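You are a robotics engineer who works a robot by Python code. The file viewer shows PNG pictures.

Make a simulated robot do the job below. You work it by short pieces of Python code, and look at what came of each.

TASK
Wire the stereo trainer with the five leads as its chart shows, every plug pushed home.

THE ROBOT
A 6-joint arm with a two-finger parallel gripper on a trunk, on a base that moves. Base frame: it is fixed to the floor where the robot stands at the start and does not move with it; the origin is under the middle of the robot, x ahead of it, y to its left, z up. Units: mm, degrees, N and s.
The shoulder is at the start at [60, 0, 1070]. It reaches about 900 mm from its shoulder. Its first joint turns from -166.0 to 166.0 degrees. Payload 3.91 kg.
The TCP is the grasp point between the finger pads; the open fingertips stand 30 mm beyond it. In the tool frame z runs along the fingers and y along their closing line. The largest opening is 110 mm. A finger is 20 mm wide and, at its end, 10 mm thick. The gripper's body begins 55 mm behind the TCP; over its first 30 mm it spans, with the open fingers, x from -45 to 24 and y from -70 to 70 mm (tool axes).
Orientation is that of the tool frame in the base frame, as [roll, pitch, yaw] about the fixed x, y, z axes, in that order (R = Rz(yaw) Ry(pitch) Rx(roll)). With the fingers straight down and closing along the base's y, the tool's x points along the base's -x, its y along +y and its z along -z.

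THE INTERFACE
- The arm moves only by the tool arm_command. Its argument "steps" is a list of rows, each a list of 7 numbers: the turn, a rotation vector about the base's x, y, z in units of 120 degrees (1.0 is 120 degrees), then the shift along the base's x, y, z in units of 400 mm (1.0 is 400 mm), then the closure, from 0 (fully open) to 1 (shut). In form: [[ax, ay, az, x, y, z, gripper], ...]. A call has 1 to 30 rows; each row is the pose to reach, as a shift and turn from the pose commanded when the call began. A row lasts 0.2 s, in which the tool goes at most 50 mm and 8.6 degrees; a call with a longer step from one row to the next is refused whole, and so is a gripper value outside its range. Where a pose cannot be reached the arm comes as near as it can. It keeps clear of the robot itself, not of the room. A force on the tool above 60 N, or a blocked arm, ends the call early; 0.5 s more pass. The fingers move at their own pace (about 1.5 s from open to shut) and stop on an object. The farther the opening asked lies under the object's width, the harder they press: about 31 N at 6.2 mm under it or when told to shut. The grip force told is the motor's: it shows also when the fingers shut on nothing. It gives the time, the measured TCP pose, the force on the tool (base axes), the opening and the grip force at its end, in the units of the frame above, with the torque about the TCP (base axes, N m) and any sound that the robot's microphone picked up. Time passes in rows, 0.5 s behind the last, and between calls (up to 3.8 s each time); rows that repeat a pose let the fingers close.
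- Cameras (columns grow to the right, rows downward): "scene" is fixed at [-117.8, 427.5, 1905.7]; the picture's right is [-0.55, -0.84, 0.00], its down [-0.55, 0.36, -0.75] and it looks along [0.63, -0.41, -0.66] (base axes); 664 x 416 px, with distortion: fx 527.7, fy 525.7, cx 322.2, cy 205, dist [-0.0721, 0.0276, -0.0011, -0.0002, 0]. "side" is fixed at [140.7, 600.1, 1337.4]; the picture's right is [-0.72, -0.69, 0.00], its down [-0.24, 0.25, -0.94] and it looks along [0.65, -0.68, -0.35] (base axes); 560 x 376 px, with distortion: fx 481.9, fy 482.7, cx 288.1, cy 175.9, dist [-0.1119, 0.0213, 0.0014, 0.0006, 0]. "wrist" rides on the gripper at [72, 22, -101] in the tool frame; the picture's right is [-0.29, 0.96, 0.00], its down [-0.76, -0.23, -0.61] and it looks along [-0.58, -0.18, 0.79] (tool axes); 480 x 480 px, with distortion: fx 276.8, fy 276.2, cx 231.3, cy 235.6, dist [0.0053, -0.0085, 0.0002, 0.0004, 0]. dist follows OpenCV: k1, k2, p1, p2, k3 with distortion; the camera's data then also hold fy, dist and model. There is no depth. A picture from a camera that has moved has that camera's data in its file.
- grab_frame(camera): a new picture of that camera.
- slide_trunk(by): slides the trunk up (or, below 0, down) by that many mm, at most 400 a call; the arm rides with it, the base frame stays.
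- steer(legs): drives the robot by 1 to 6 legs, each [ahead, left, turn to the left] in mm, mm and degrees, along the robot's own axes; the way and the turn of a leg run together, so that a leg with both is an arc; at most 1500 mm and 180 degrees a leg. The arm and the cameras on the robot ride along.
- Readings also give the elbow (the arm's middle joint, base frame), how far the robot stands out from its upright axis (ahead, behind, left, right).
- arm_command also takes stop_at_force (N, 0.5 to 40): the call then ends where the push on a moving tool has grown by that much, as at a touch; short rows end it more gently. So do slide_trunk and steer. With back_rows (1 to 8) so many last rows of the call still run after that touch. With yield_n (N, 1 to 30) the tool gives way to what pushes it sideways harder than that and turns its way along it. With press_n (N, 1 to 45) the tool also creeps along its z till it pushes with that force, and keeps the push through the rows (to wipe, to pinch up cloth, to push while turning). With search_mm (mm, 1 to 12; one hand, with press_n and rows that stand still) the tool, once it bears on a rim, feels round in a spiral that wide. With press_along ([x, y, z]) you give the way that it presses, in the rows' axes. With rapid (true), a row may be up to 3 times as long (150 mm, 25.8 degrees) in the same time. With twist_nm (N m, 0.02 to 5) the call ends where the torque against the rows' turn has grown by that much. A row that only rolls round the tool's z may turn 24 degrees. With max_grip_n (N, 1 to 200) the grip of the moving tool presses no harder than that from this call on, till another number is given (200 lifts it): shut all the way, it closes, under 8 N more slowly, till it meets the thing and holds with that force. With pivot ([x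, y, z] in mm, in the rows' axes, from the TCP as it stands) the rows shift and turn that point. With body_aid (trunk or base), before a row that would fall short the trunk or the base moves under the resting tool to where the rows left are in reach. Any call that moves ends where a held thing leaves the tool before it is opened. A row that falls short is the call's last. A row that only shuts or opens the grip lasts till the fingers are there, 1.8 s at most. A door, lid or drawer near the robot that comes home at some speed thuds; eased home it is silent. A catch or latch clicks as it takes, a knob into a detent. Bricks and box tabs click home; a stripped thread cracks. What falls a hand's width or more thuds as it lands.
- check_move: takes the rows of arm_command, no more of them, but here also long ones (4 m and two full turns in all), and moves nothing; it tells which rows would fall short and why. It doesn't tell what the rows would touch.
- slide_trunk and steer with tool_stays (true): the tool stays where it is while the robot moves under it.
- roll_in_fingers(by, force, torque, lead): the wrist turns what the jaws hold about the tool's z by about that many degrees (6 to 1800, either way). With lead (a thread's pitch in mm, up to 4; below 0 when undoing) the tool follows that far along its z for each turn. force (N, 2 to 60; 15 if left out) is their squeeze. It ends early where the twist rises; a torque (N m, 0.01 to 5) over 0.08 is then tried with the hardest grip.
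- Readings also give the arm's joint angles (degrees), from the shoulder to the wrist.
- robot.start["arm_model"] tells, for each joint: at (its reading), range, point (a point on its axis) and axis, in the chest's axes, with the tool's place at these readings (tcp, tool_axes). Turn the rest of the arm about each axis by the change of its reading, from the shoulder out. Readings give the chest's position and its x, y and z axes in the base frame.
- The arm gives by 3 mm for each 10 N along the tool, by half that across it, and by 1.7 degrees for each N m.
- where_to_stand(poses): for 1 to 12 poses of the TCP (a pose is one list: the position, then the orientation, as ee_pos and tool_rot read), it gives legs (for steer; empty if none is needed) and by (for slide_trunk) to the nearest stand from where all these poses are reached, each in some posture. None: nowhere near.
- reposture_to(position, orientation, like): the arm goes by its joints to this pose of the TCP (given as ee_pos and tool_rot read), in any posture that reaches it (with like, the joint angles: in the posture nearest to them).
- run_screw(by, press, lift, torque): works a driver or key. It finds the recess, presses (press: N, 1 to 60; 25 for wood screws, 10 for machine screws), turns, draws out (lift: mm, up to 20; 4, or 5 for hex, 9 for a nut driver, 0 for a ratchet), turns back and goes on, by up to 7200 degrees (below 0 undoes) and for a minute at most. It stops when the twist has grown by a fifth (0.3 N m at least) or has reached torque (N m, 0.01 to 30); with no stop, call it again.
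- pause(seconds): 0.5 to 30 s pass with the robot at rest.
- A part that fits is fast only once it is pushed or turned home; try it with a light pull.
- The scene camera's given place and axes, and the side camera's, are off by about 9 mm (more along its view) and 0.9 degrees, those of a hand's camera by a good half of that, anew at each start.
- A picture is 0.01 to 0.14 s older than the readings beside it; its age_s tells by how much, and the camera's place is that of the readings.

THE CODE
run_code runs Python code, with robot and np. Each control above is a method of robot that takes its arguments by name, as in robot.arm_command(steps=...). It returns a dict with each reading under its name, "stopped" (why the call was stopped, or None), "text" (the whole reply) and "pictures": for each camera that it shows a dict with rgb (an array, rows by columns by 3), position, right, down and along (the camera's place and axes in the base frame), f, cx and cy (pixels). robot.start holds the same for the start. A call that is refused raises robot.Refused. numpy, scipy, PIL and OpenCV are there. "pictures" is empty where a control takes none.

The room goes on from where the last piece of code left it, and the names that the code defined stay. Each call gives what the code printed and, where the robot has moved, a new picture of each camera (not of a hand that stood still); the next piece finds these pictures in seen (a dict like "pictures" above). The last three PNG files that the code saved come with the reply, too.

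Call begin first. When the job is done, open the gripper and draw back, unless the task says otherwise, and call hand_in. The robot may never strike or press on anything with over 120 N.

Request:
begin()

```text
The code runs in /workdir/runs/start0.
time_s: 0.0
ee_pos: [268.8, -211.9, 1225.4]
tool_rot: [180.0, 0.0, -180.0]
force: [-0.6, -0.4, 0.4]
torque: [0.02, 0.01, 0.04]
finger_gap: 110.3
finger_force: 0.0
joint angles: [45.5, -1.5, 0.0, 86.9, 0.0, 94.6, -45.5]
elbow: [30.6, 27.2, 1434.0]
trunk travel left (down, up): [-510.0, 80.0]
robot x, y, heading: [0.9, -1.2, -0.1]
stands out: [323.0, 296.0, 296.0, 296.0]
chest position: [-0.1, 0.5, 1070.1]
chest axes: [[1.0, 0.0, 0.0], [0.0, 1.0, -0.0002], [0.0, 0.0002, 1.0]]
at 0 s; pictures: scene, wrist, side
```

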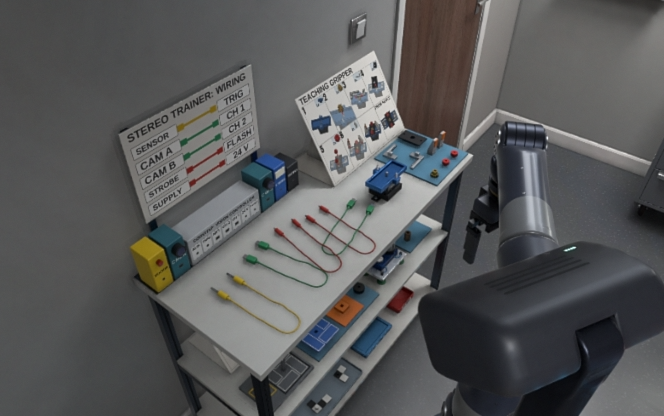

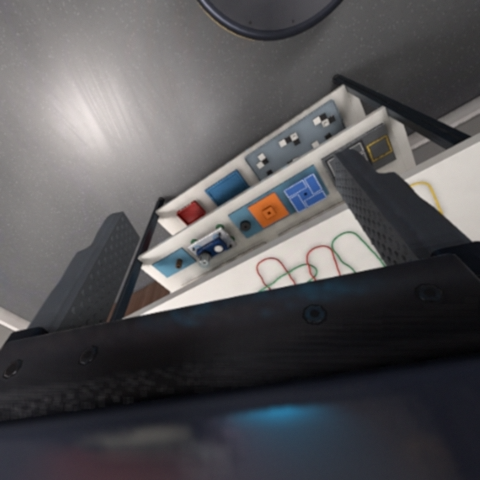

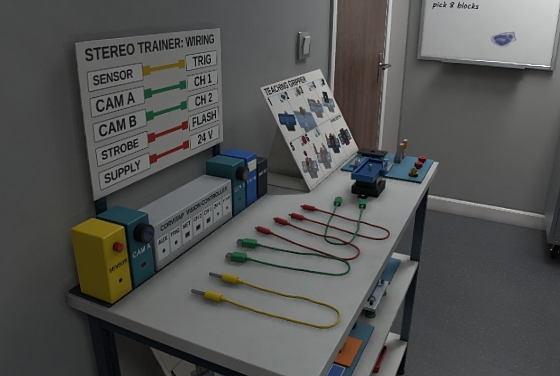

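```python
import cv2, pprint
from PIL import Image
s=robot.start
for k,v in s.items():
    if k not in('pictures','text'): print(k, v)
for k,p in s['pictures'].items():
    print(k,{a:b for a,b in p.items() if a!='rgb'})
def up(img,box,z,name):
    x0,y0,x1,y1=box
    c=cv2.resize(img[y0:y1,x0:x1],None,fx=z,fy=z,interpolation=cv2.INTER_CUBIC)
    Image.fromarray(c).save(name)
up(s['pictures']['scene']['rgb'],(110,40,470,360),3.5,'a.png')
up(s['pictures']['side']['rgb'],(50,20,450,350),3.2,'b.png')
```

```text
stopped None
time_s 0.0
ee_pos [268.8, -211.9, 1225.4]
tool_rot [180.0, 0.0, -180.0]
force [-0.6, -0.4, 0.4]
torque [0.02, 0.01, 0.04]
finger_gap 110.3
finger_force 0.0
joint angles [45.5, -1.5, 0.0, 86.9, 0.0, 94.6, -45.5]
elbow [30.6, 27.2, 1434.0]
trunk travel left (down, up) [-510.0, 80.0]
robot x, y, heading [0.9, -1.2, -0.1]
stands out [323.0, 296.0, 296.0, 296.0]
chest position [-0.1, 0.5, 1070.1]
chest axes [[1.0, 0.0, 0.0], [0.0, 1.0, -0.0002], [0.0, 0.0002, 1.0]]
arm_model {'at': [45.51, -1.46, 0.0, 86.88, -0.01, 94.58, -45.51], 'range': [[-164.0, 164.0], [-84.0, 118.0], [0.0, 0.0], [2.0, 152.0], [-164.0, 164.0], [-115.0, 115.0], [-172.0, 172.0]], 'point': [[60.0, -0.2, -165.5], [60.0, -0.2, 0.2], [58.1, 1.8, 109.3], [32.5, 27.8, 363.3], [109.3, -50.4, 342.0], [268.9, -212.9, 360.2], [268.9, -212.8, 290.2]], 'axis': [[0.0, 0.0002, -1.0], [0.7133, 0.7008, 0.0001], [0.0, 0.0, 0.0], [0.7133, 0.7008, 0.0001], [0.6986, -0.7111, 0.0798], [0.7133, 0.7008, 0.0], [-0.0001, 0.0001, -1.0]], 'slides': [False, False, False, False, False, False, False], 'tcp': [268.9, -212.8, 155.2], 'tool_axes': [[-1.0, 0.0, 0.0001], [0.0, 1.0, 0.0001], [-0.0001, 0.0001, -1.0]]}
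scene {'position': array([-117.8,  427.5, 1905.7]), 'right': array([-0.5499, -0.8352,  0.    ]), 'down': array([-0.5529,  0.364 , -0.7495]), 'along': array([ 0.626 , -0.4121, -0.662 ]), 'f': 527.7, 'cx': 322.2, 'cy': 205.0, 'fy': 525.7, 'dist': array([-0.0721,  0.0276, -0.0011, -0.0002,  0.    ]), 'model': 'radial', 'age_s': 0.023}
wrist {'position': array([ 197.5, -191.1, 1327.7]), 'right': array([0.2899, 0.9571, 0.0011]), 'down': array([ 0.7591, -0.2306,  0.6088]), 'along': array([ 0.583 , -0.1757, -0.7933]), 'f': 276.8, 'cx': 231.3, 'cy': 235.6, 'fy': 276.2, 'dist': array([ 0.0053, -0.0085,  0.0002,  0.0004,  0.    ]), 'model': 'radial', 'age_s': 0.025}
side {'position': array([ 140.7,  600.1, 1337.4]), 'right': array([-0.7242, -0.6895,  0.    ]), 'down': array([-0.2388,  0.2508, -0.9381]), 'along': array([ 0.6469, -0.6794, -0.3463]), 'f': 481.9, 'cx': 288.1, 'cy': 175.9, 'fy': 482.7, 'dist': array([-0.1119,  0.0213,  0.0014,  0.0006,  0.    ]), 'model': 'radial', 'age_s': 0.047}
at 0 s; pictures: a.png, b.png
```

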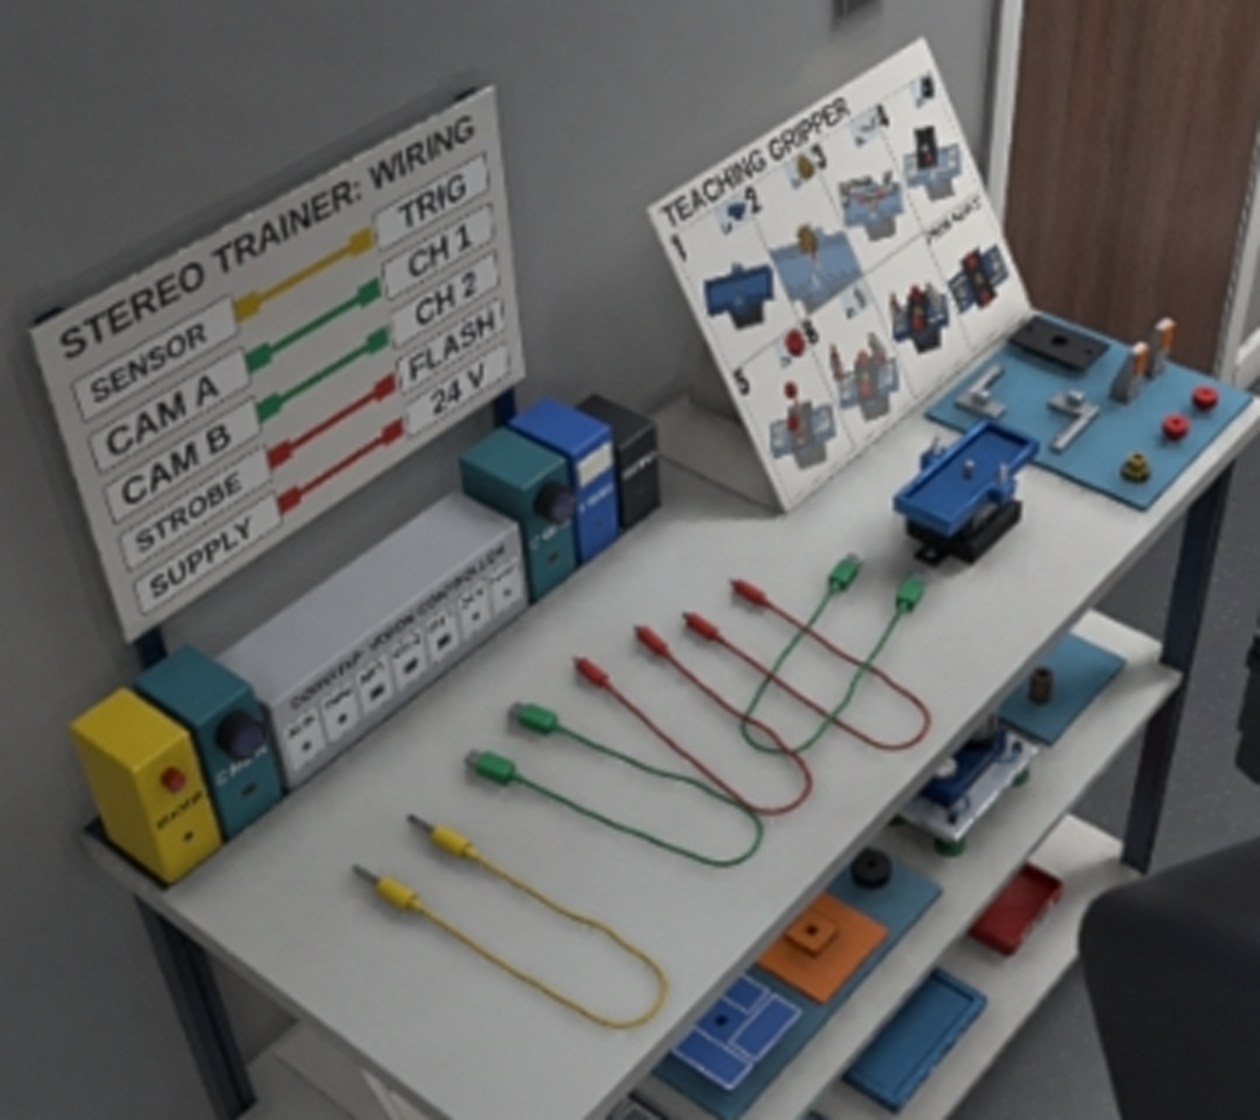

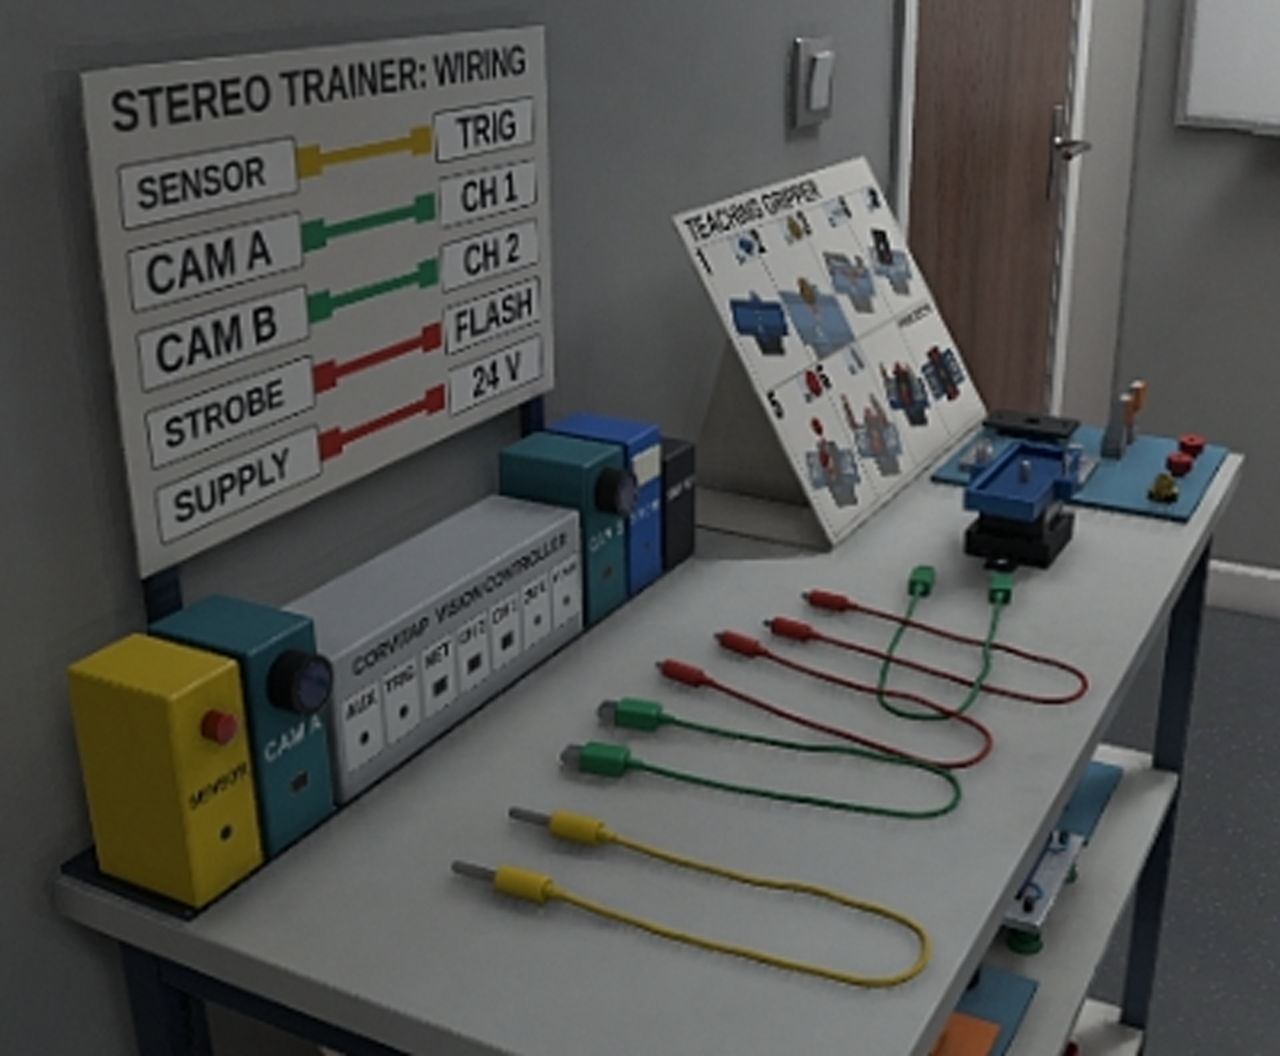

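```python
from scipy.spatial.transform import Rotation as Rot
np.set_printoptions(precision=2,suppress=True,linewidth=160)
def Kof(p): return np.array([[p['f'],0,p['cx']],[0,p.get('fy',p['f']),p['cy']],[0,0,1.]])
def Rof(p): return np.array([p['right'],p['down'],p['along']],float)
def ray(p,uv):
    n=cv2.undistortPoints(np.array([[uv]],float),Kof(p),np.array(p['dist'],float))[0,0]
    d=Rof(p).T@np.array([n[0],n[1],1]); return np.array(p['position'],float),d/np.linalg.norm(d)
def proj(p,X):
    X=np.atleast_2d(np.array(X,float))
    c=(X-np.array(p['position']))@Rof(p).T
    return cv2.projectPoints(c,np.zeros(3),np.zeros(3),Kof(p),np.array(p['dist'],float))[0][:,0]
def tri(rays):
    A=np.zeros((3,3));b=np.zeros(3)
    for o,d in rays:
        M=np.eye(3)-np.outer(d,d);A+=M;b+=M@o
    X=np.linalg.solve(A,b)
    return X,[round(float(np.linalg.norm(np.cross(X-o,d))),2) for o,d in rays]
def onz(p,uv,z):
    o,d=ray(p,uv); return o+d*(z-o[2])/d[2]
P0=s['pictures']
pts={'y1':((397,892),(523,885)),'y2':((451,841),(575,828)),'g1':((493,767),(603,759)),'g2':((537,718),(637,714)),
'r1':((591,671),(683,673)),'r2':((651,641),(738,644)),'r3':((701,627),(790,629)),'r4':((749,592),(828,601)),
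'g3':((844,573),(921,580)),'g4':((909,595),(1001,586)),'SENSOR':((188,835),(226,832)),'CAMA':((249,790),(300,781)),
'AUX':((306,745),(364,738)),'TRIG':((342,719),(404,712)),'NET':((377,690),(440,686)),'CH2':((411,664),(474,662)),'CH1':((444,640),(507,640)),
'24V':((476,616),(537,619)),'FLASH':((507,591),(566,600)),'CAMB':((553,557),(607,572)),'STROBE':((598,527),(648,547)),
'chartTL':((32,327),(82,72)),'chartTR':((494,86),(543,27)),'chartBL':((128,641),(141,578)),'chartBR':((524,377),(553,388)),
'teachTL':((649,209),(673,216)),'teachBL':((785,512),(832,546)),'tableBL':((80,835),(55,880)),'tableFR':((1262,400),(1243,455)),
'yelTopFront':((137,765),(166,690)),'lensA':((243,737),(309,683)),'ctrlTopL':((262,692),(330,655))}
est={}
for k,(a,b) in pts.items():
    a=(110+(a[0]+.5)/3.5-.5,40+(a[1]+.5)/3.5-.5); b=(50+(b[0]+.5)/3.2-.5,20+(b[1]+.5)/3.2-.5)
    X,e=tri([ray(P0['scene'],a),ray(P0['side'],b)]); est[k]=X; print(k,X,e)
```

```text
y1 [735.6  169.11 843.45] [0.32, 0.32]
y2 [754.77 115.01 847.39] [0.22, 0.22]
g1 [800.47  54.54 850.92] [1.12, 1.12]
g2 [827.73   0.95 851.94] [0.99, 0.99]
r1 [849.93 -61.71 852.1 ] [1.55, 1.55]
r2 [ 853.57 -120.77  852.63] [1.18, 1.18]
r3 [ 842.96 -163.91  853.94] [2.03, 2.03]
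r4 [ 856.87 -221.61  854.  ] [2.56, 2.56]
g3 [ 830.92 -303.25  854.39] [3.39, 3.39]
g4 [ 772.8  -329.53  858.71] [4.04, 4.04]
SENSOR [838.81 285.94 882.72] [3.1, 3.1]
CAMA [852.13 231.82 886.5 ] [2.73, 2.73]
AUX [872.6  176.71 884.87] [2.0, 2.0]
TRIG [881.27 142.34 886.3 ] [1.6, 1.6]
NET [895.27 105.82 886.07] [1.17, 1.17]
CH2 [906.22  70.88 887.03] [1.06, 1.06]
CH1 [915.1   36.89 888.56] [0.83, 0.83]
24V [925.65   2.55 889.42] [0.82, 0.82]
FLASH [938.98 -33.63 888.52] [0.06, 0.06]
CAMB [954.33 -85.74 889.9 ] [0.08, 0.08]
STROBE [ 964.23 -135.74  892.79] [0.49, 0.49]
chartTL [ 912.84  275.59 1279.29] [2.23, 2.23]
chartTR [1038.52 -113.21 1278.43] [1.27, 1.27]
chartBL [ 925.77  273.97 1002.87] [3.88, 3.88]
chartBR [1050.48 -119.56 1005.74] [0.3, 0.3]
teachTL [1052.51 -250.02 1123.32] [1.45, 1.45]
teachBL [ 928.13 -307.5   854.79] [2.68, 2.68]
tableBL [924.06 351.6  841.3 ] [5.23, 5.23]
tableFR [ 808.07 -792.78  850.97] [11.09, 11.09]
yelTopFront [830.   308.02 979.57] [5.36, 5.36]
lensA [837.4  228.05 953.37] [1.19, 1.19]
ctrlTopL [874.79 195.88 947.97] [2.15, 2.15]
at 0 s; pictures: none, as the robot has not moved
```

```python
def sa(a): return (110+(a[0]+.5)/3.5-.5,40+(a[1]+.5)/3.5-.5)
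def sb(b): return (50+(b[0]+.5)/3.2-.5,20+(b[1]+.5)/3.2-.5)
ang=np.radians(16.6)
U=np.array([np.cos(ang),np.sin(ang),0]);V=np.array([-np.sin(ang),np.cos(ang),0]);Z=np.array([0,0,1.])
B=np.array([U,V,Z])
for k,X in est.items(): print(k,B@X)
for uv in [(262,376),(300,334),(380,247),(468,155),(157,298),(133,277)]:
    print(uv,B@onz(P0['scene'],uv,843))
for uv in [(925,1054),(1050,810),(1243,455)]:
    print(uv,B@onz(P0['side'],sb(uv),843))
def Rtool(tilt,yaw=16.6,roll=0):
    # fingers down, leaning forward by tilt, heading yaw
    R0=np.diag([-1,1,-1.])
    return (Rot.from_euler('z',yaw,degrees=True)*Rot.from_euler('x',roll,degrees=True)*Rot.from_euler('y',-tilt,degrees=True)).as_matrix()@R0
def rpy(R): return Rot.from_matrix(R).as_euler('xyz',degrees=True)
print(Rtool(30),rpy(Rtool(30)))
poses=[list(est[k]-U*45+Z*20)+list(rpy(Rtool(30))) for k in ['SENSOR','STROBE','CH1']]+[list(est[k]+Z*20)+list(rpy(Rtool(30))) for k in ['y1','r4']]
print(robot.where_to_stand(poses=[[float(x) for x in p] for p in poses])['text'])
up(s['pictures']['wrist']['rgb'],(0,0,480,480),2,'a.png')
up(s['pictures']['scene']['rgb'],(400,100,664,416),3,'b.png')
```

```text
y1 [753.25 -48.09 843.45]
y2 [ 756.17 -105.41  847.39]
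g1 [ 782.69 -176.42  850.92]
g2 [ 793.51 -235.56  851.94]
r1 [ 796.88 -301.95  852.1 ]
r2 [ 783.49 -359.59  852.63]
r3 [ 761.   -397.91  853.94]
r4 [ 757.85 -457.17  854.  ]
g3 [ 709.65 -528.    854.39]
g4 [ 646.45 -536.58  858.71]
SENSOR [885.54  34.38 882.72]
CAMA [882.85 -21.28 886.5 ]
AUX [886.71 -79.95 884.87]
TRIG [ 885.2  -115.37  886.3 ]
NET [ 888.19 -154.36  886.07]
CH2 [ 888.7  -190.97  887.03]
CH1 [ 887.5  -226.08  888.56]
24V [ 887.8  -262.    889.42]
FLASH [ 890.24 -300.49  888.52]
CAMB [ 890.06 -354.81  889.9 ]
STROBE [ 885.26 -405.55  892.79]
chartTL [ 953.53    3.32 1279.29]
chartTR [ 962.9  -405.18 1278.43]
chartBL [ 965.46   -1.93 1002.87]
chartBR [ 972.54 -414.69 1005.74]
teachTL [ 937.21 -540.29 1123.32]
teachBL [ 801.6  -559.85  854.79]
tableBL [986.    72.95 841.3 ]
tableFR [ 547.9  -990.59  850.97]
yelTopFront [883.4   58.06 979.57]
lensA [867.65 -20.69 953.37]
ctrlTopL [894.29 -62.2  947.97]
(262, 376) [512.97  53.28 843.  ]
(300, 334) [523.08 -85.66 843.  ]
(380, 247) [ 545.17 -445.37  843.  ]
(468, 155) [ 567.42 -998.55  843.  ]
(157, 298) [874.37  69.58 843.  ]
(133, 277) [981.28  67.99 843.  ]
(925, 1054) [503.15 -20.25 843.  ]
(1050, 810) [ 515.71 -257.2   843.  ]
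(1243, 455) [ 539.43 -998.16  843.  ]
[[-0.83 -0.29  0.48]
 [-0.25  0.96  0.14]
 [-0.5   0.   -0.87]] [-180.    30.  -163.4]
legs: [[225.0, -75.0, 0.0]]
by: 0.0
at 0 s; pictures: scene, wrist, side, a.png, b.png
```

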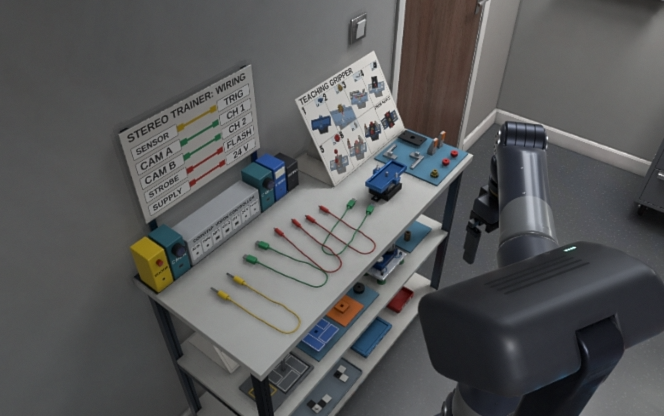

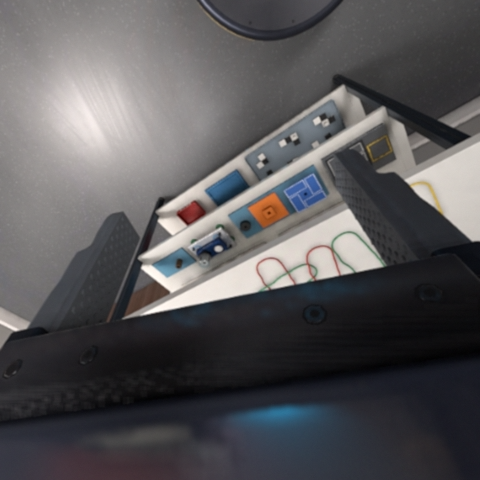

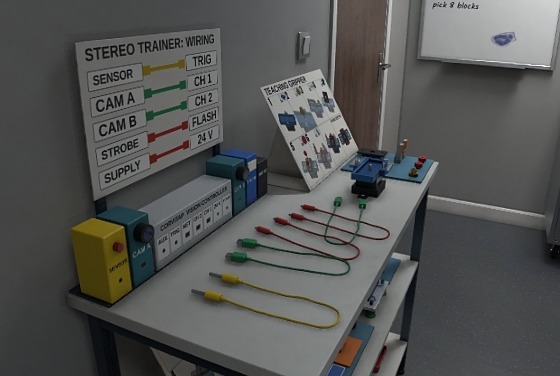

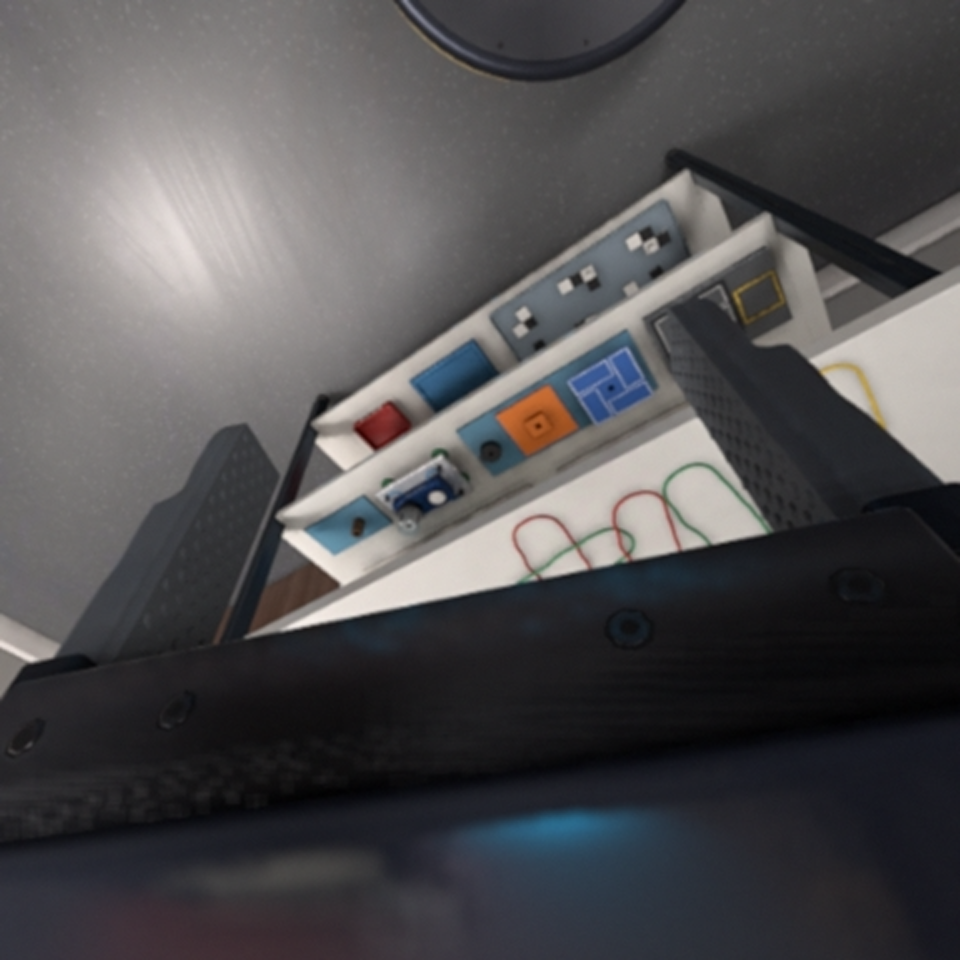

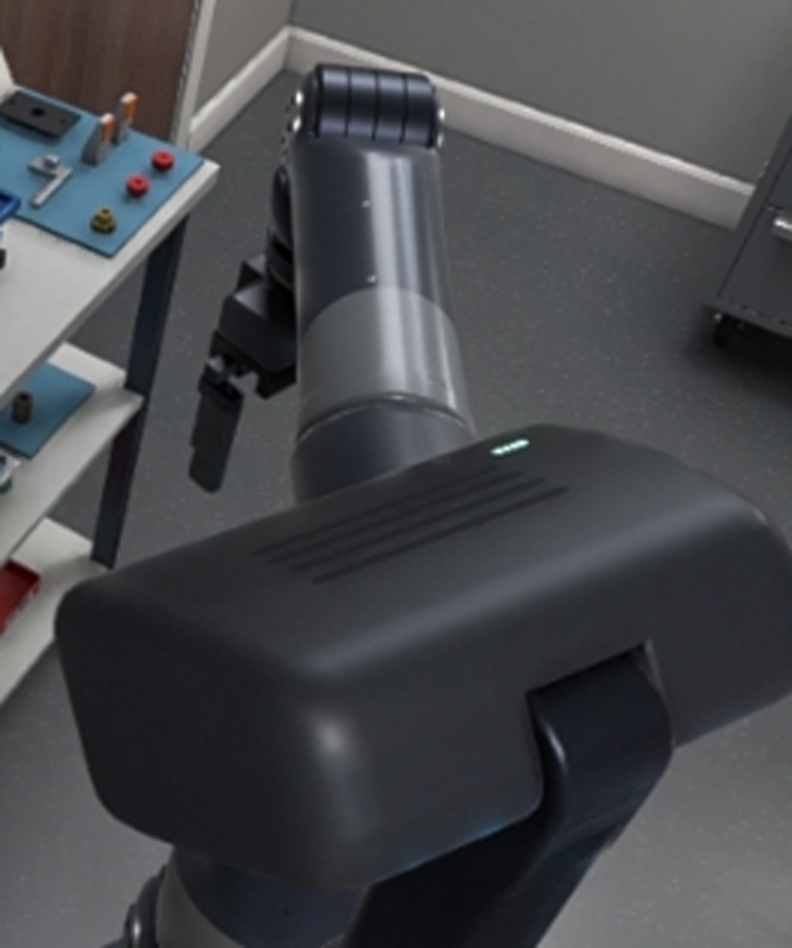

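```python
r=robot.steer(legs=[[0,0,16.7],[0,-230,0],[150,0,0]])
print(r['text'])
```

```text
time_s: 3.7
ee_pos: [525.2, -307.9, 1225.8]
tool_rot: [180.0, 0.0, -163.2]
force: [0.7, 0.5, 0.1]
torque: [0.02, 0.01, 0.01]
finger_gap: 110.3
finger_force: 0.0
joint angles: [45.5, -1.5, 0.0, 86.9, 0.0, 94.6, -45.5]
elbow: [228.1, -146.3, 1432.8]
trunk travel left (down, up): [-510.0, 80.0]
robot x, y, heading: [208.7, -181.4, 16.8]
stands out: [322.0, 296.0, 296.0, 296.0]
chest position: [206.9, -182.8, 1069.3]
chest axes: [[0.9573, 0.2891, 0.0005], [-0.2891, 0.9573, -0.0002], [-0.0006, 0.0, 1.0]]
at 4 s; pictures: scene, wrist, side
```

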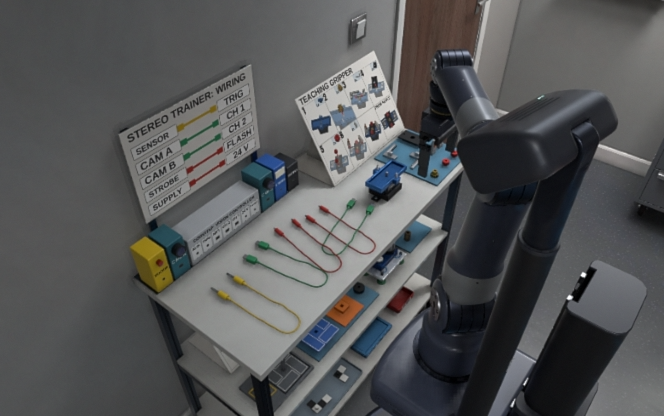

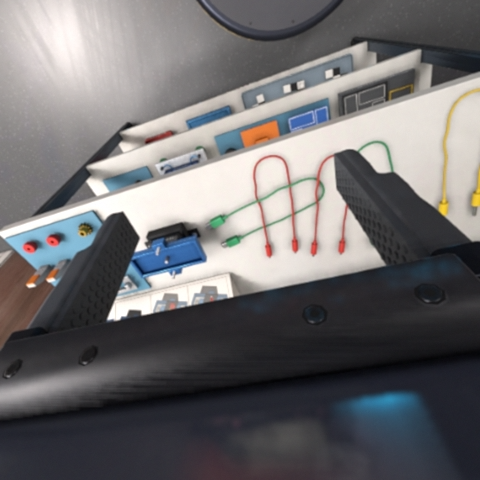

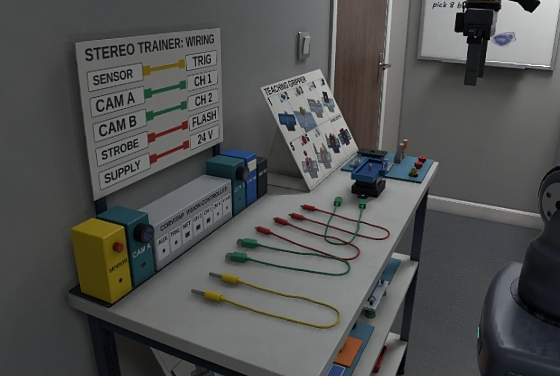

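```python
import pickle
ST={'r':r,'g':0.0}
def W(u,v,z): return B.T@np.array([u,v,z],float)
def cur():
    r=ST['r']; return np.array(r['ee_pos'],float),Rot.from_euler('xyz',r['tool_rot'],degrees=True).as_matrix()
def rep(r=None,tag=''):
    r=r or ST['r']
    R=Rot.from_euler('xyz',r['tool_rot'],degrees=True).as_matrix()
    M=B@R@np.diag([-1,1,-1.]); e=Rot.from_matrix(M).as_euler('yxz',degrees=True)
    snd=[l for l in r['text'].split('\n') if 'sound' in l.lower() or 'heard' in l.lower()]
    print(tag,'t',r['time_s'],'uvz',B@np.array(r['ee_pos']),'tilt/roll/yaw',np.array([-e[0],e[1],e[2]]),'F',B@np.array(r['force']),'gap',r['finger_gap'],'ff',r['finger_force'],'stop',r['stopped'],snd)
def cmd(rows,**kw):
    r=robot.arm_command(steps=[[float(x) for x in row] for row in rows],**kw); ST['r']=r; ST['g']=float(rows[-1][6]); return r
def rows_to(way,g=None,step=35,astep=6,hold=1,ease=True):
    p0,R0=cur(); g=ST['g'] if g is None else g
    rows=[];pa,Ra=p0,R0
    for pb,Rb in way:
        Rb=Ra if Rb is None else Rb; pb=pa if pb is None else np.array(pb,float)
        rv=Rot.from_matrix(Rb@Ra.T).as_rotvec()
        n=max(1,int(np.ceil(max(np.linalg.norm(pb-pa)/step,np.degrees(np.linalg.norm(rv))/astep))))
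        for i in range(1,n+1):
            t=i/n; p=pa+(pb-pa)*t; R=Rot.from_rotvec(rv*t).as_matrix()@Ra
            rows.append(list(np.degrees(Rot.from_matrix(R@R0.T).as_rotvec())/120)+list((p-p0)/400)+[g])
        pa,Ra=pb,Rb
    return rows+[rows[-1]]*hold
def go(p=None,R=None,g=None,step=35,astep=6,hold=1,quiet=False,**kw):
    while True:
        rows=rows_to([(p,R)],g,step,astep,hold)
        if len(rows)<=30: r=cmd(rows,**kw);break
        r=cmd(rows[:25],**kw)
        if r['stopped']: break
    if not quiet or r['stopped']: rep(r)
    return r
def RT(tilt,yaw=0,roll=0): return Rtool(tilt,16.6+yaw,roll)
views={}
def snap(name,cam='wrist'):
    r=robot.grab_frame(camera=cam); p=dict(r['pictures'][cam]); 
    if 'ee_pos' in r: ST['r2']=r
    p['tp'],p['tR']=cur(); views[name]=p; return p
def show(p,name='a.png',box=None,z=2,rot=True):
    im=p['rgb']
    if box is not None: im=im[box[1]:box[3],box[0]:box[2]]
    im=cv2.resize(im,None,fx=z,fy=z,interpolation=cv2.INTER_CUBIC)
    if rot: im=im[::-1,::-1]
    Image.fromarray(np.ascontiguousarray(im)).save(name)
rep()
r=go(W(650,-380,1150),RT(10))
r=go(W(700,-380,1000),RT(10))
print(r['text'])
p=snap('s1'); show(p,z=2.5)
```

```text
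t 3.7 uvz [ 415.35 -445.11 1225.8 ] tilt/roll/yaw [0.  0.  0.2] F [0.81 0.28 0.1 ] gap 110.3 ff 0.0 stop None []
 t 6.7 uvz [ 650.4 -381.2 1151.4] tilt/roll/yaw [9.9  0.2  0.03] F [-0.19  0.06  0.1 ] gap 110.3 ff 0.0 stop None []
 t 8.2 uvz [ 700.46 -381.3   998.5 ] tilt/roll/yaw [10.1  -0.2   0.16] F [-1.44  0.43  0.2 ] gap 110.3 ff 0.0 stop None []
time_s: 8.2
ee_pos: [780.2, -165.3, 998.5]
tool_rot: [-179.8, 10.1, -163.2]
force: [-1.5, 0.0, 0.2]
torque: [-0.02, -0.01, -0.06]
finger_gap: 110.3
finger_force: 0.0
joint angles: [18.1, 36.9, 0.0, 80.1, 3.6, 53.4, -19.9]
elbow: [458.1, -167.7, 1380.6]
joints allow a turn about the tool's z of: [190.0, -150.0]
trunk travel left (down, up): [-510.0, 80.0]
robot x, y, heading: [208.8, -181.4, 16.8]
stands out: [587.0, 296.0, 296.0, 296.0]
chest position: [207.3, -182.6, 1070.6]
chest axes: [[0.9573, 0.289, -0.0007], [-0.289, 0.9573, -0.0001], [0.0007, 0.0003, 1.0]]
at 8 s; pictures: scene, wrist, side, a.png
```

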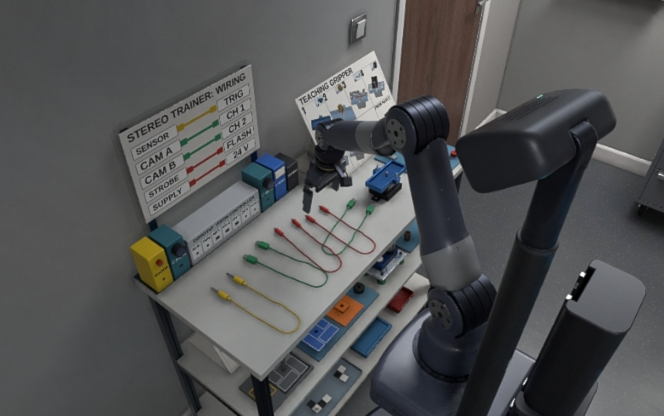

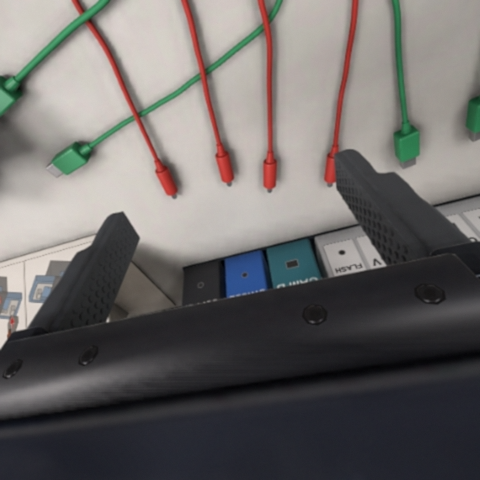

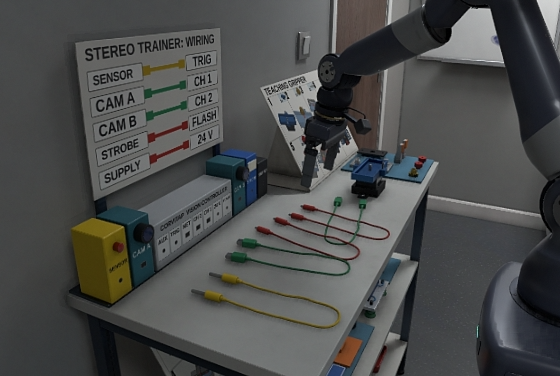

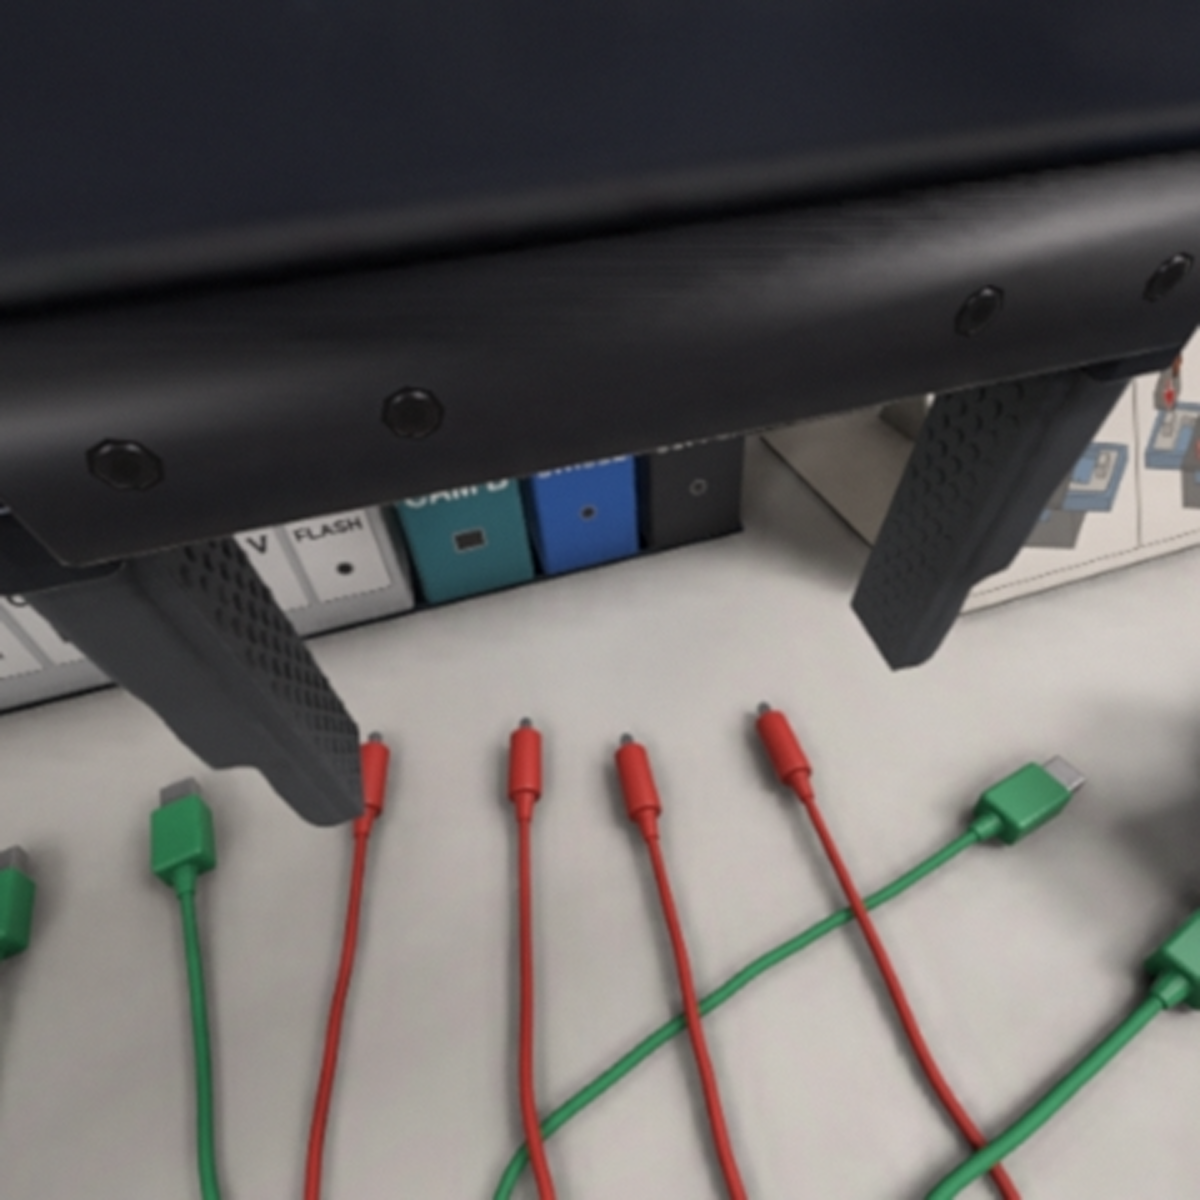

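```python
def topview(p,z,ur,vr,sc,name=None):
    us=np.arange(ur[1],ur[0],-1/sc);vs=np.arange(vr[1],vr[0],-1/sc)
    uu,vv=np.meshgrid(us,vs,indexing='ij')
    X=np.stack([uu,vv,np.full_like(uu,z)],-1).reshape(-1,3)@B
    return _rect(p,X,uu.shape,name)
def fproj(p,X):
    c=(X-np.array(p['position']))@Rof(p).T
    zz=np.maximum(c[:,2],1e-3);x=c[:,0]/zz;y=c[:,1]/zz;k1,k2,p1,p2,k3=p['dist'];r2=np.minimum(x*x+y*y,3)
    d=1+k1*r2+k2*r2*r2
    xd=x*d+2*p1*x*y+p2*(r2+2*x*x);yd=y*d+p1*(r2+2*y*y)+2*p2*x*y
    return np.stack([p['f']*xd+p['cx'],p['fy']*yd+p['cy']],-1)
def _rect(p,X,shape,name):
    q=fproj(p,X).reshape(shape+(2,)).astype(np.float32)
    im=cv2.remap(p['rgb'],q[...,0],q[...,1],cv2.INTER_CUBIC)
    if name: Image.fromarray(im).save(name)
    return im
r=go(W(640,-400,990),RT(-10)); p=snap('s2'); show(p,z=2.5,name='a.png')
r=go(W(720,-520,990),RT(0)); p=snap('s3'); show(p,z=2.5,name='b.png')
r=go(W(700,-200,1000),RT(0)); p=snap('s4'); show(p,z=2.5,name='c.png')
```

```text
t 9.4 uvz [ 640.11 -397.54  988.5 ] tilt/roll/yaw [-10.1   -0.1   -0.18] F [ 0.01  0.73 -0.8 ] gap 110.3 ff 0.1 stop None []
 t 10.9 uvz [ 717.51 -520.48  992.1 ] tilt/roll/yaw [-0.1  0.1 -0.1] F [ 0.18 -0.79 -0.2 ] gap 110.3 ff 0.1 stop None []
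 t 13.5 uvz [ 704.31 -197.23  999.5 ] tilt/roll/yaw [ 0.1 -0.2 -0.3] F [-1.05 -0.73  0.4 ] gap 110.3 ff 0.0 stop None []
at 13 s; pictures: scene, wrist, side, a.png, b.png, c.png
```

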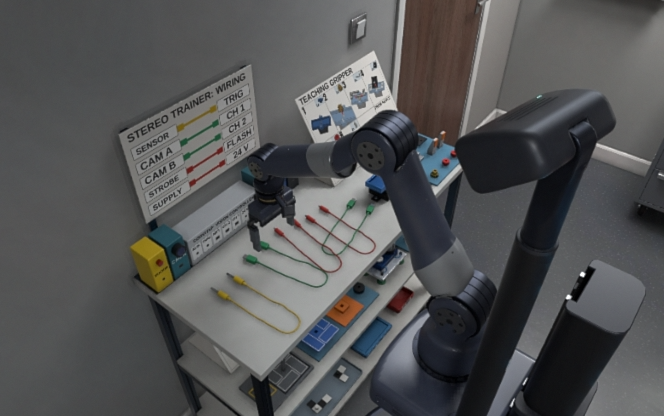

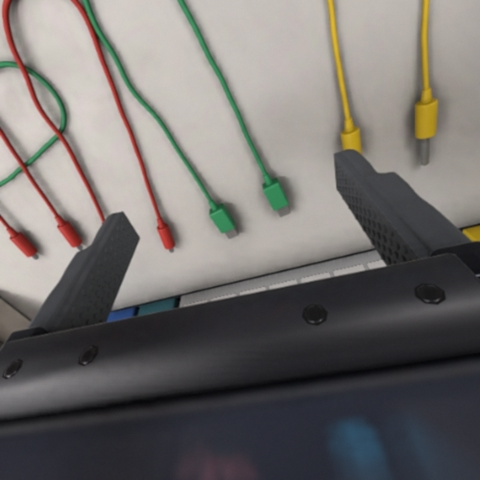

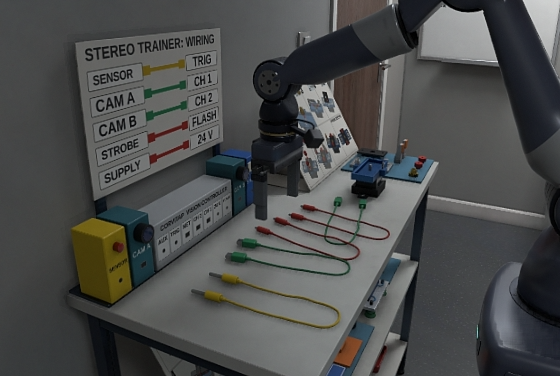

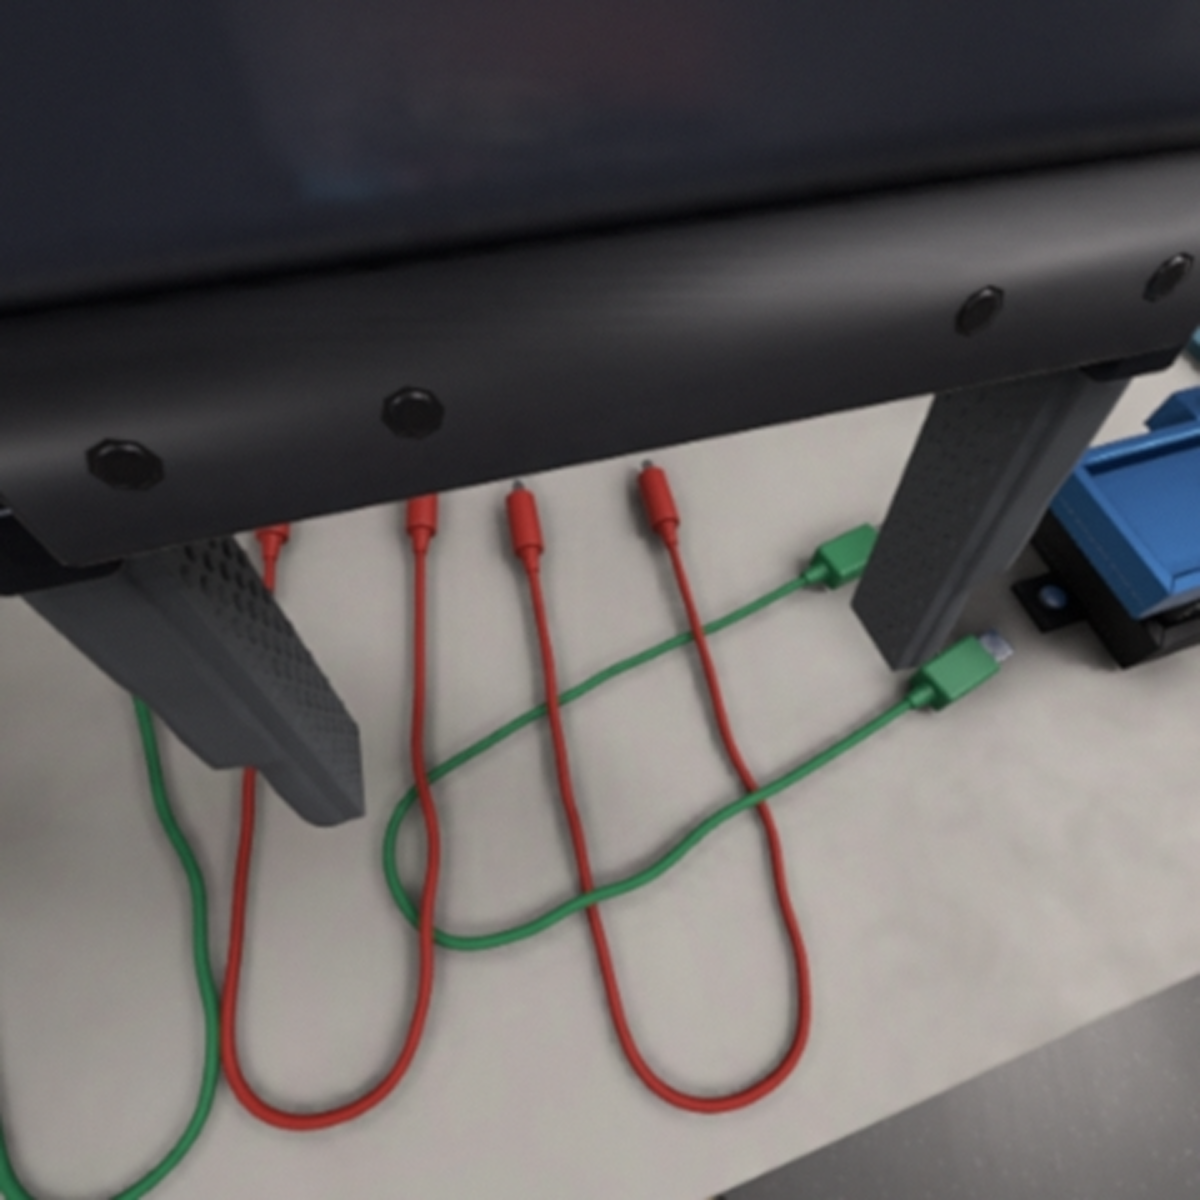

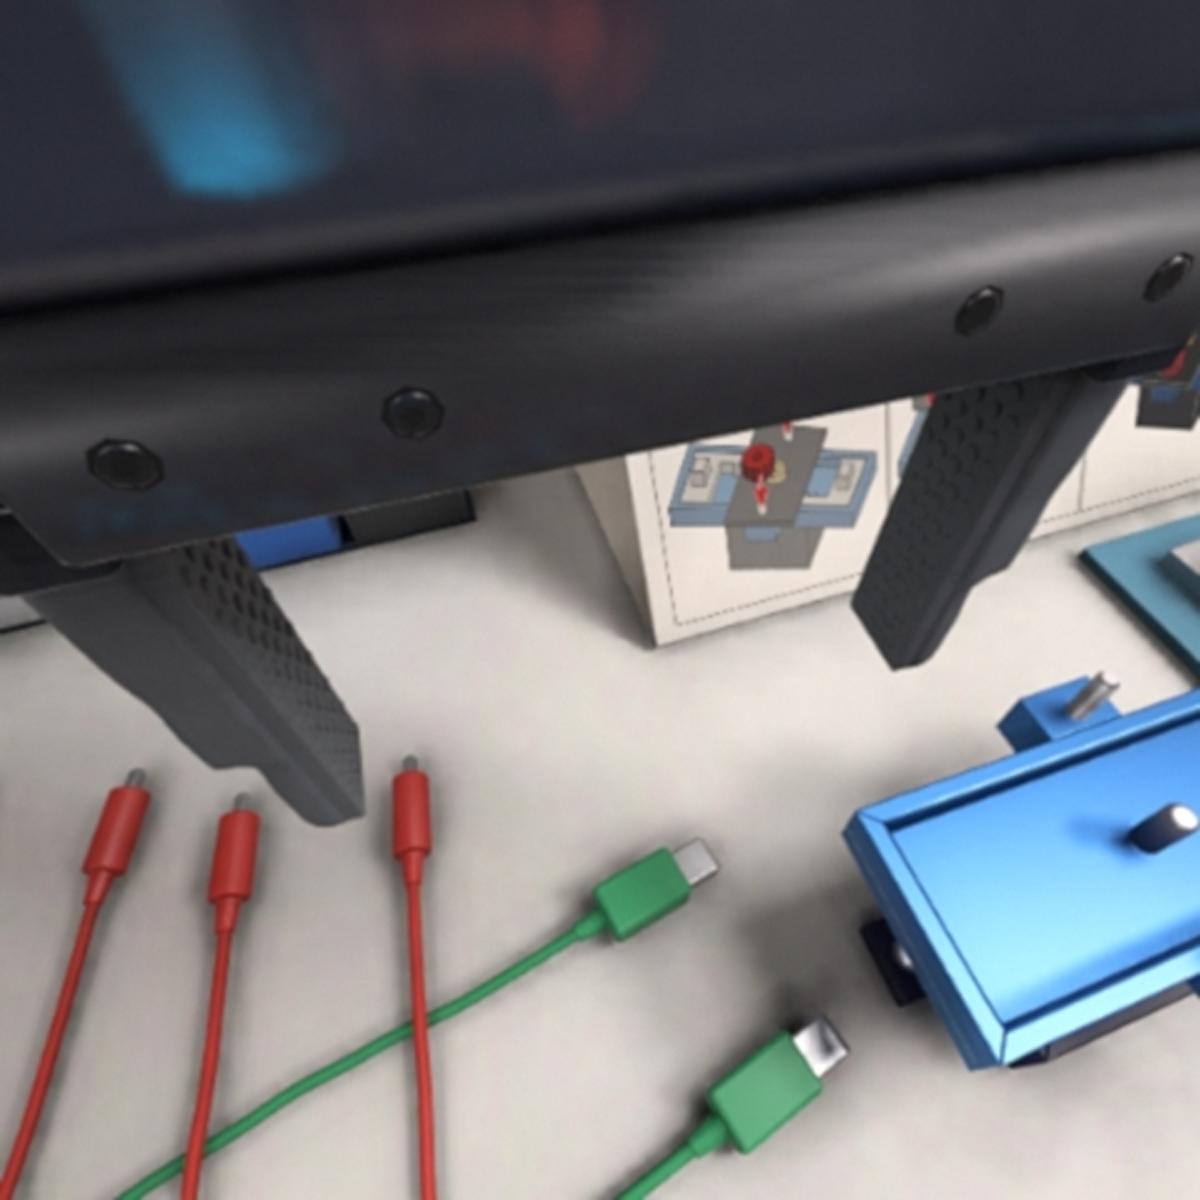

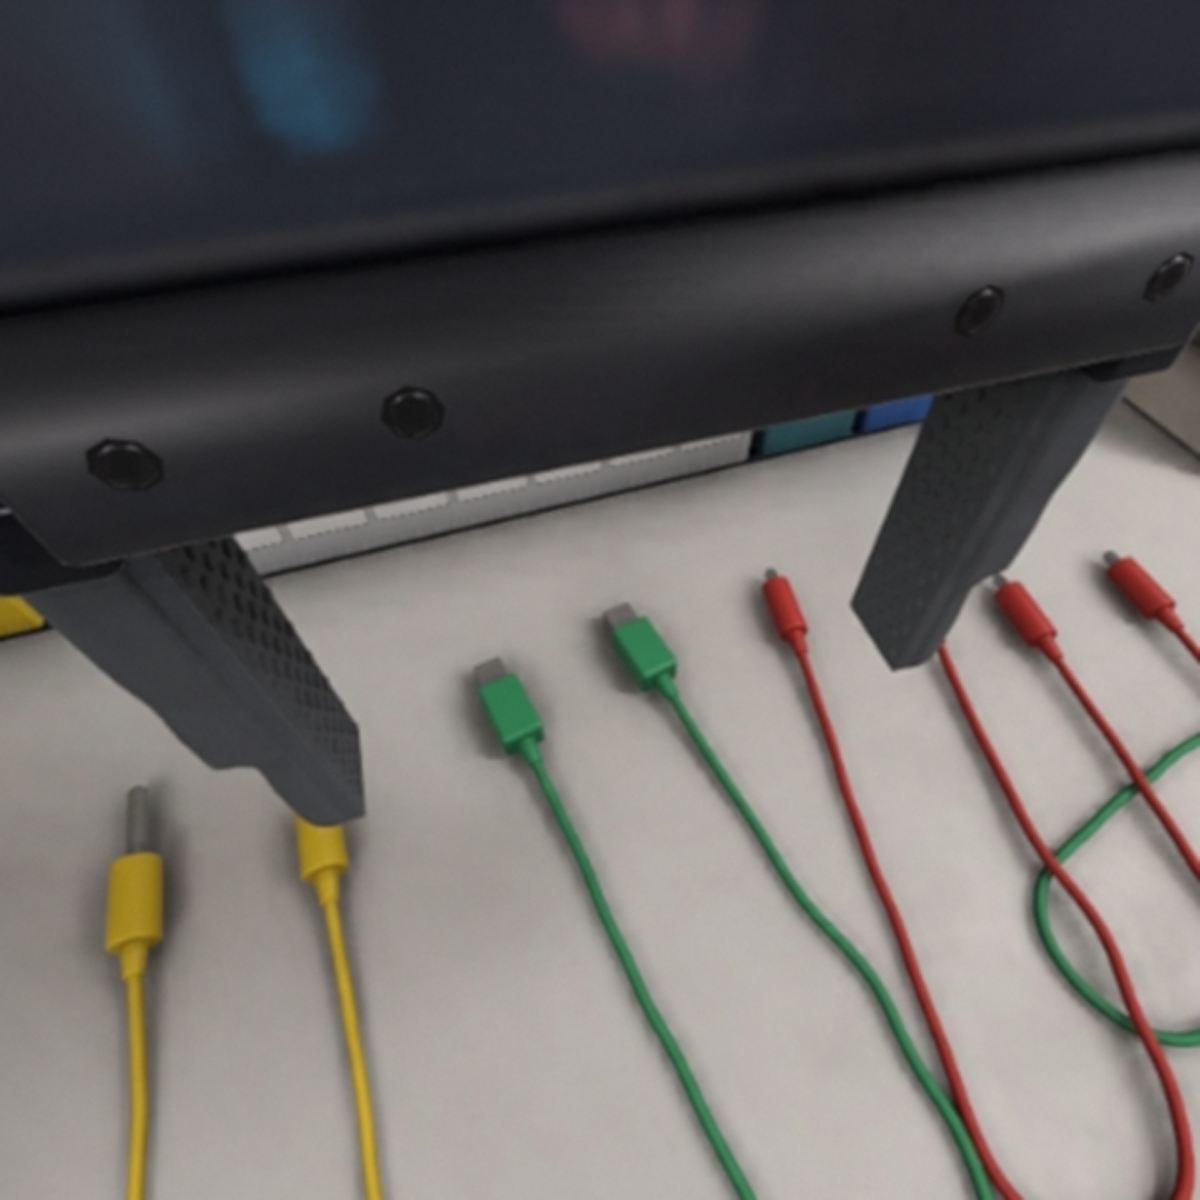

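```python
r=go(W(760,-30,950),RT(30),hold=2); p=snap('k1'); show(p,z=2.5,name='a.png')
r=go(W(770,-200,940),RT(30),hold=2); p=snap('k2'); show(p,z=2.5,name='b.png')
r=go(W(770,-380,940),RT(30),hold=2); p=snap('k3'); show(p,z=2.5,name='c.png')
print(r['text'])
```

```text
t 15.9 uvz [756.34 -31.8  949.1 ] tilt/roll/yaw [30.   0.   0.8] F [ 0.17 -0.47 -1.  ] gap 110.3 ff 0.0 stop None []
 t 17.4 uvz [ 769.93 -201.46  938.6 ] tilt/roll/yaw [30.1  -0.35 -0.2 ] F [ 0.7 -0.1 -0.1] gap 110.3 ff 0.1 stop None []
 t 19.8 uvz [ 770.68 -378.87  941.6 ] tilt/roll/yaw [29.6   0.09 -0.15] F [ 0.6  -0.08 -0.7 ] gap 110.3 ff 0.1 stop None []
time_s: 19.8
ee_pos: [846.8, -142.9, 941.6]
tool_rot: [179.9, 29.6, -163.6]
force: [0.6, 0.1, -0.7]
mean force: [0.03, -0.06, -0.02]
torque: [-0.02, 0.0, -0.04]
finger_gap: 110.3
finger_force: 0.1
joint angles: [17.7, 44.9, 0.0, 82.8, 20.6, 25.1, -33.8]
elbow: [501.8, -170.0, 1347.7]
joints allow a turn about the tool's z of: [200.0, -140.0]
trunk travel left (down, up): [-510.0, 80.0]
robot x, y, heading: [208.8, -181.4, 16.8]
stands out: [647.0, 296.0, 296.0, 296.0]
chest position: [207.7, -181.8, 1070.7]
chest axes: [[0.9573, 0.289, -0.0009], [-0.289, 0.9573, -0.0001], [0.0008, 0.0004, 1.0]]
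at 20 s; pictures: scene, wrist, side, a.png, b.png, c.png
```

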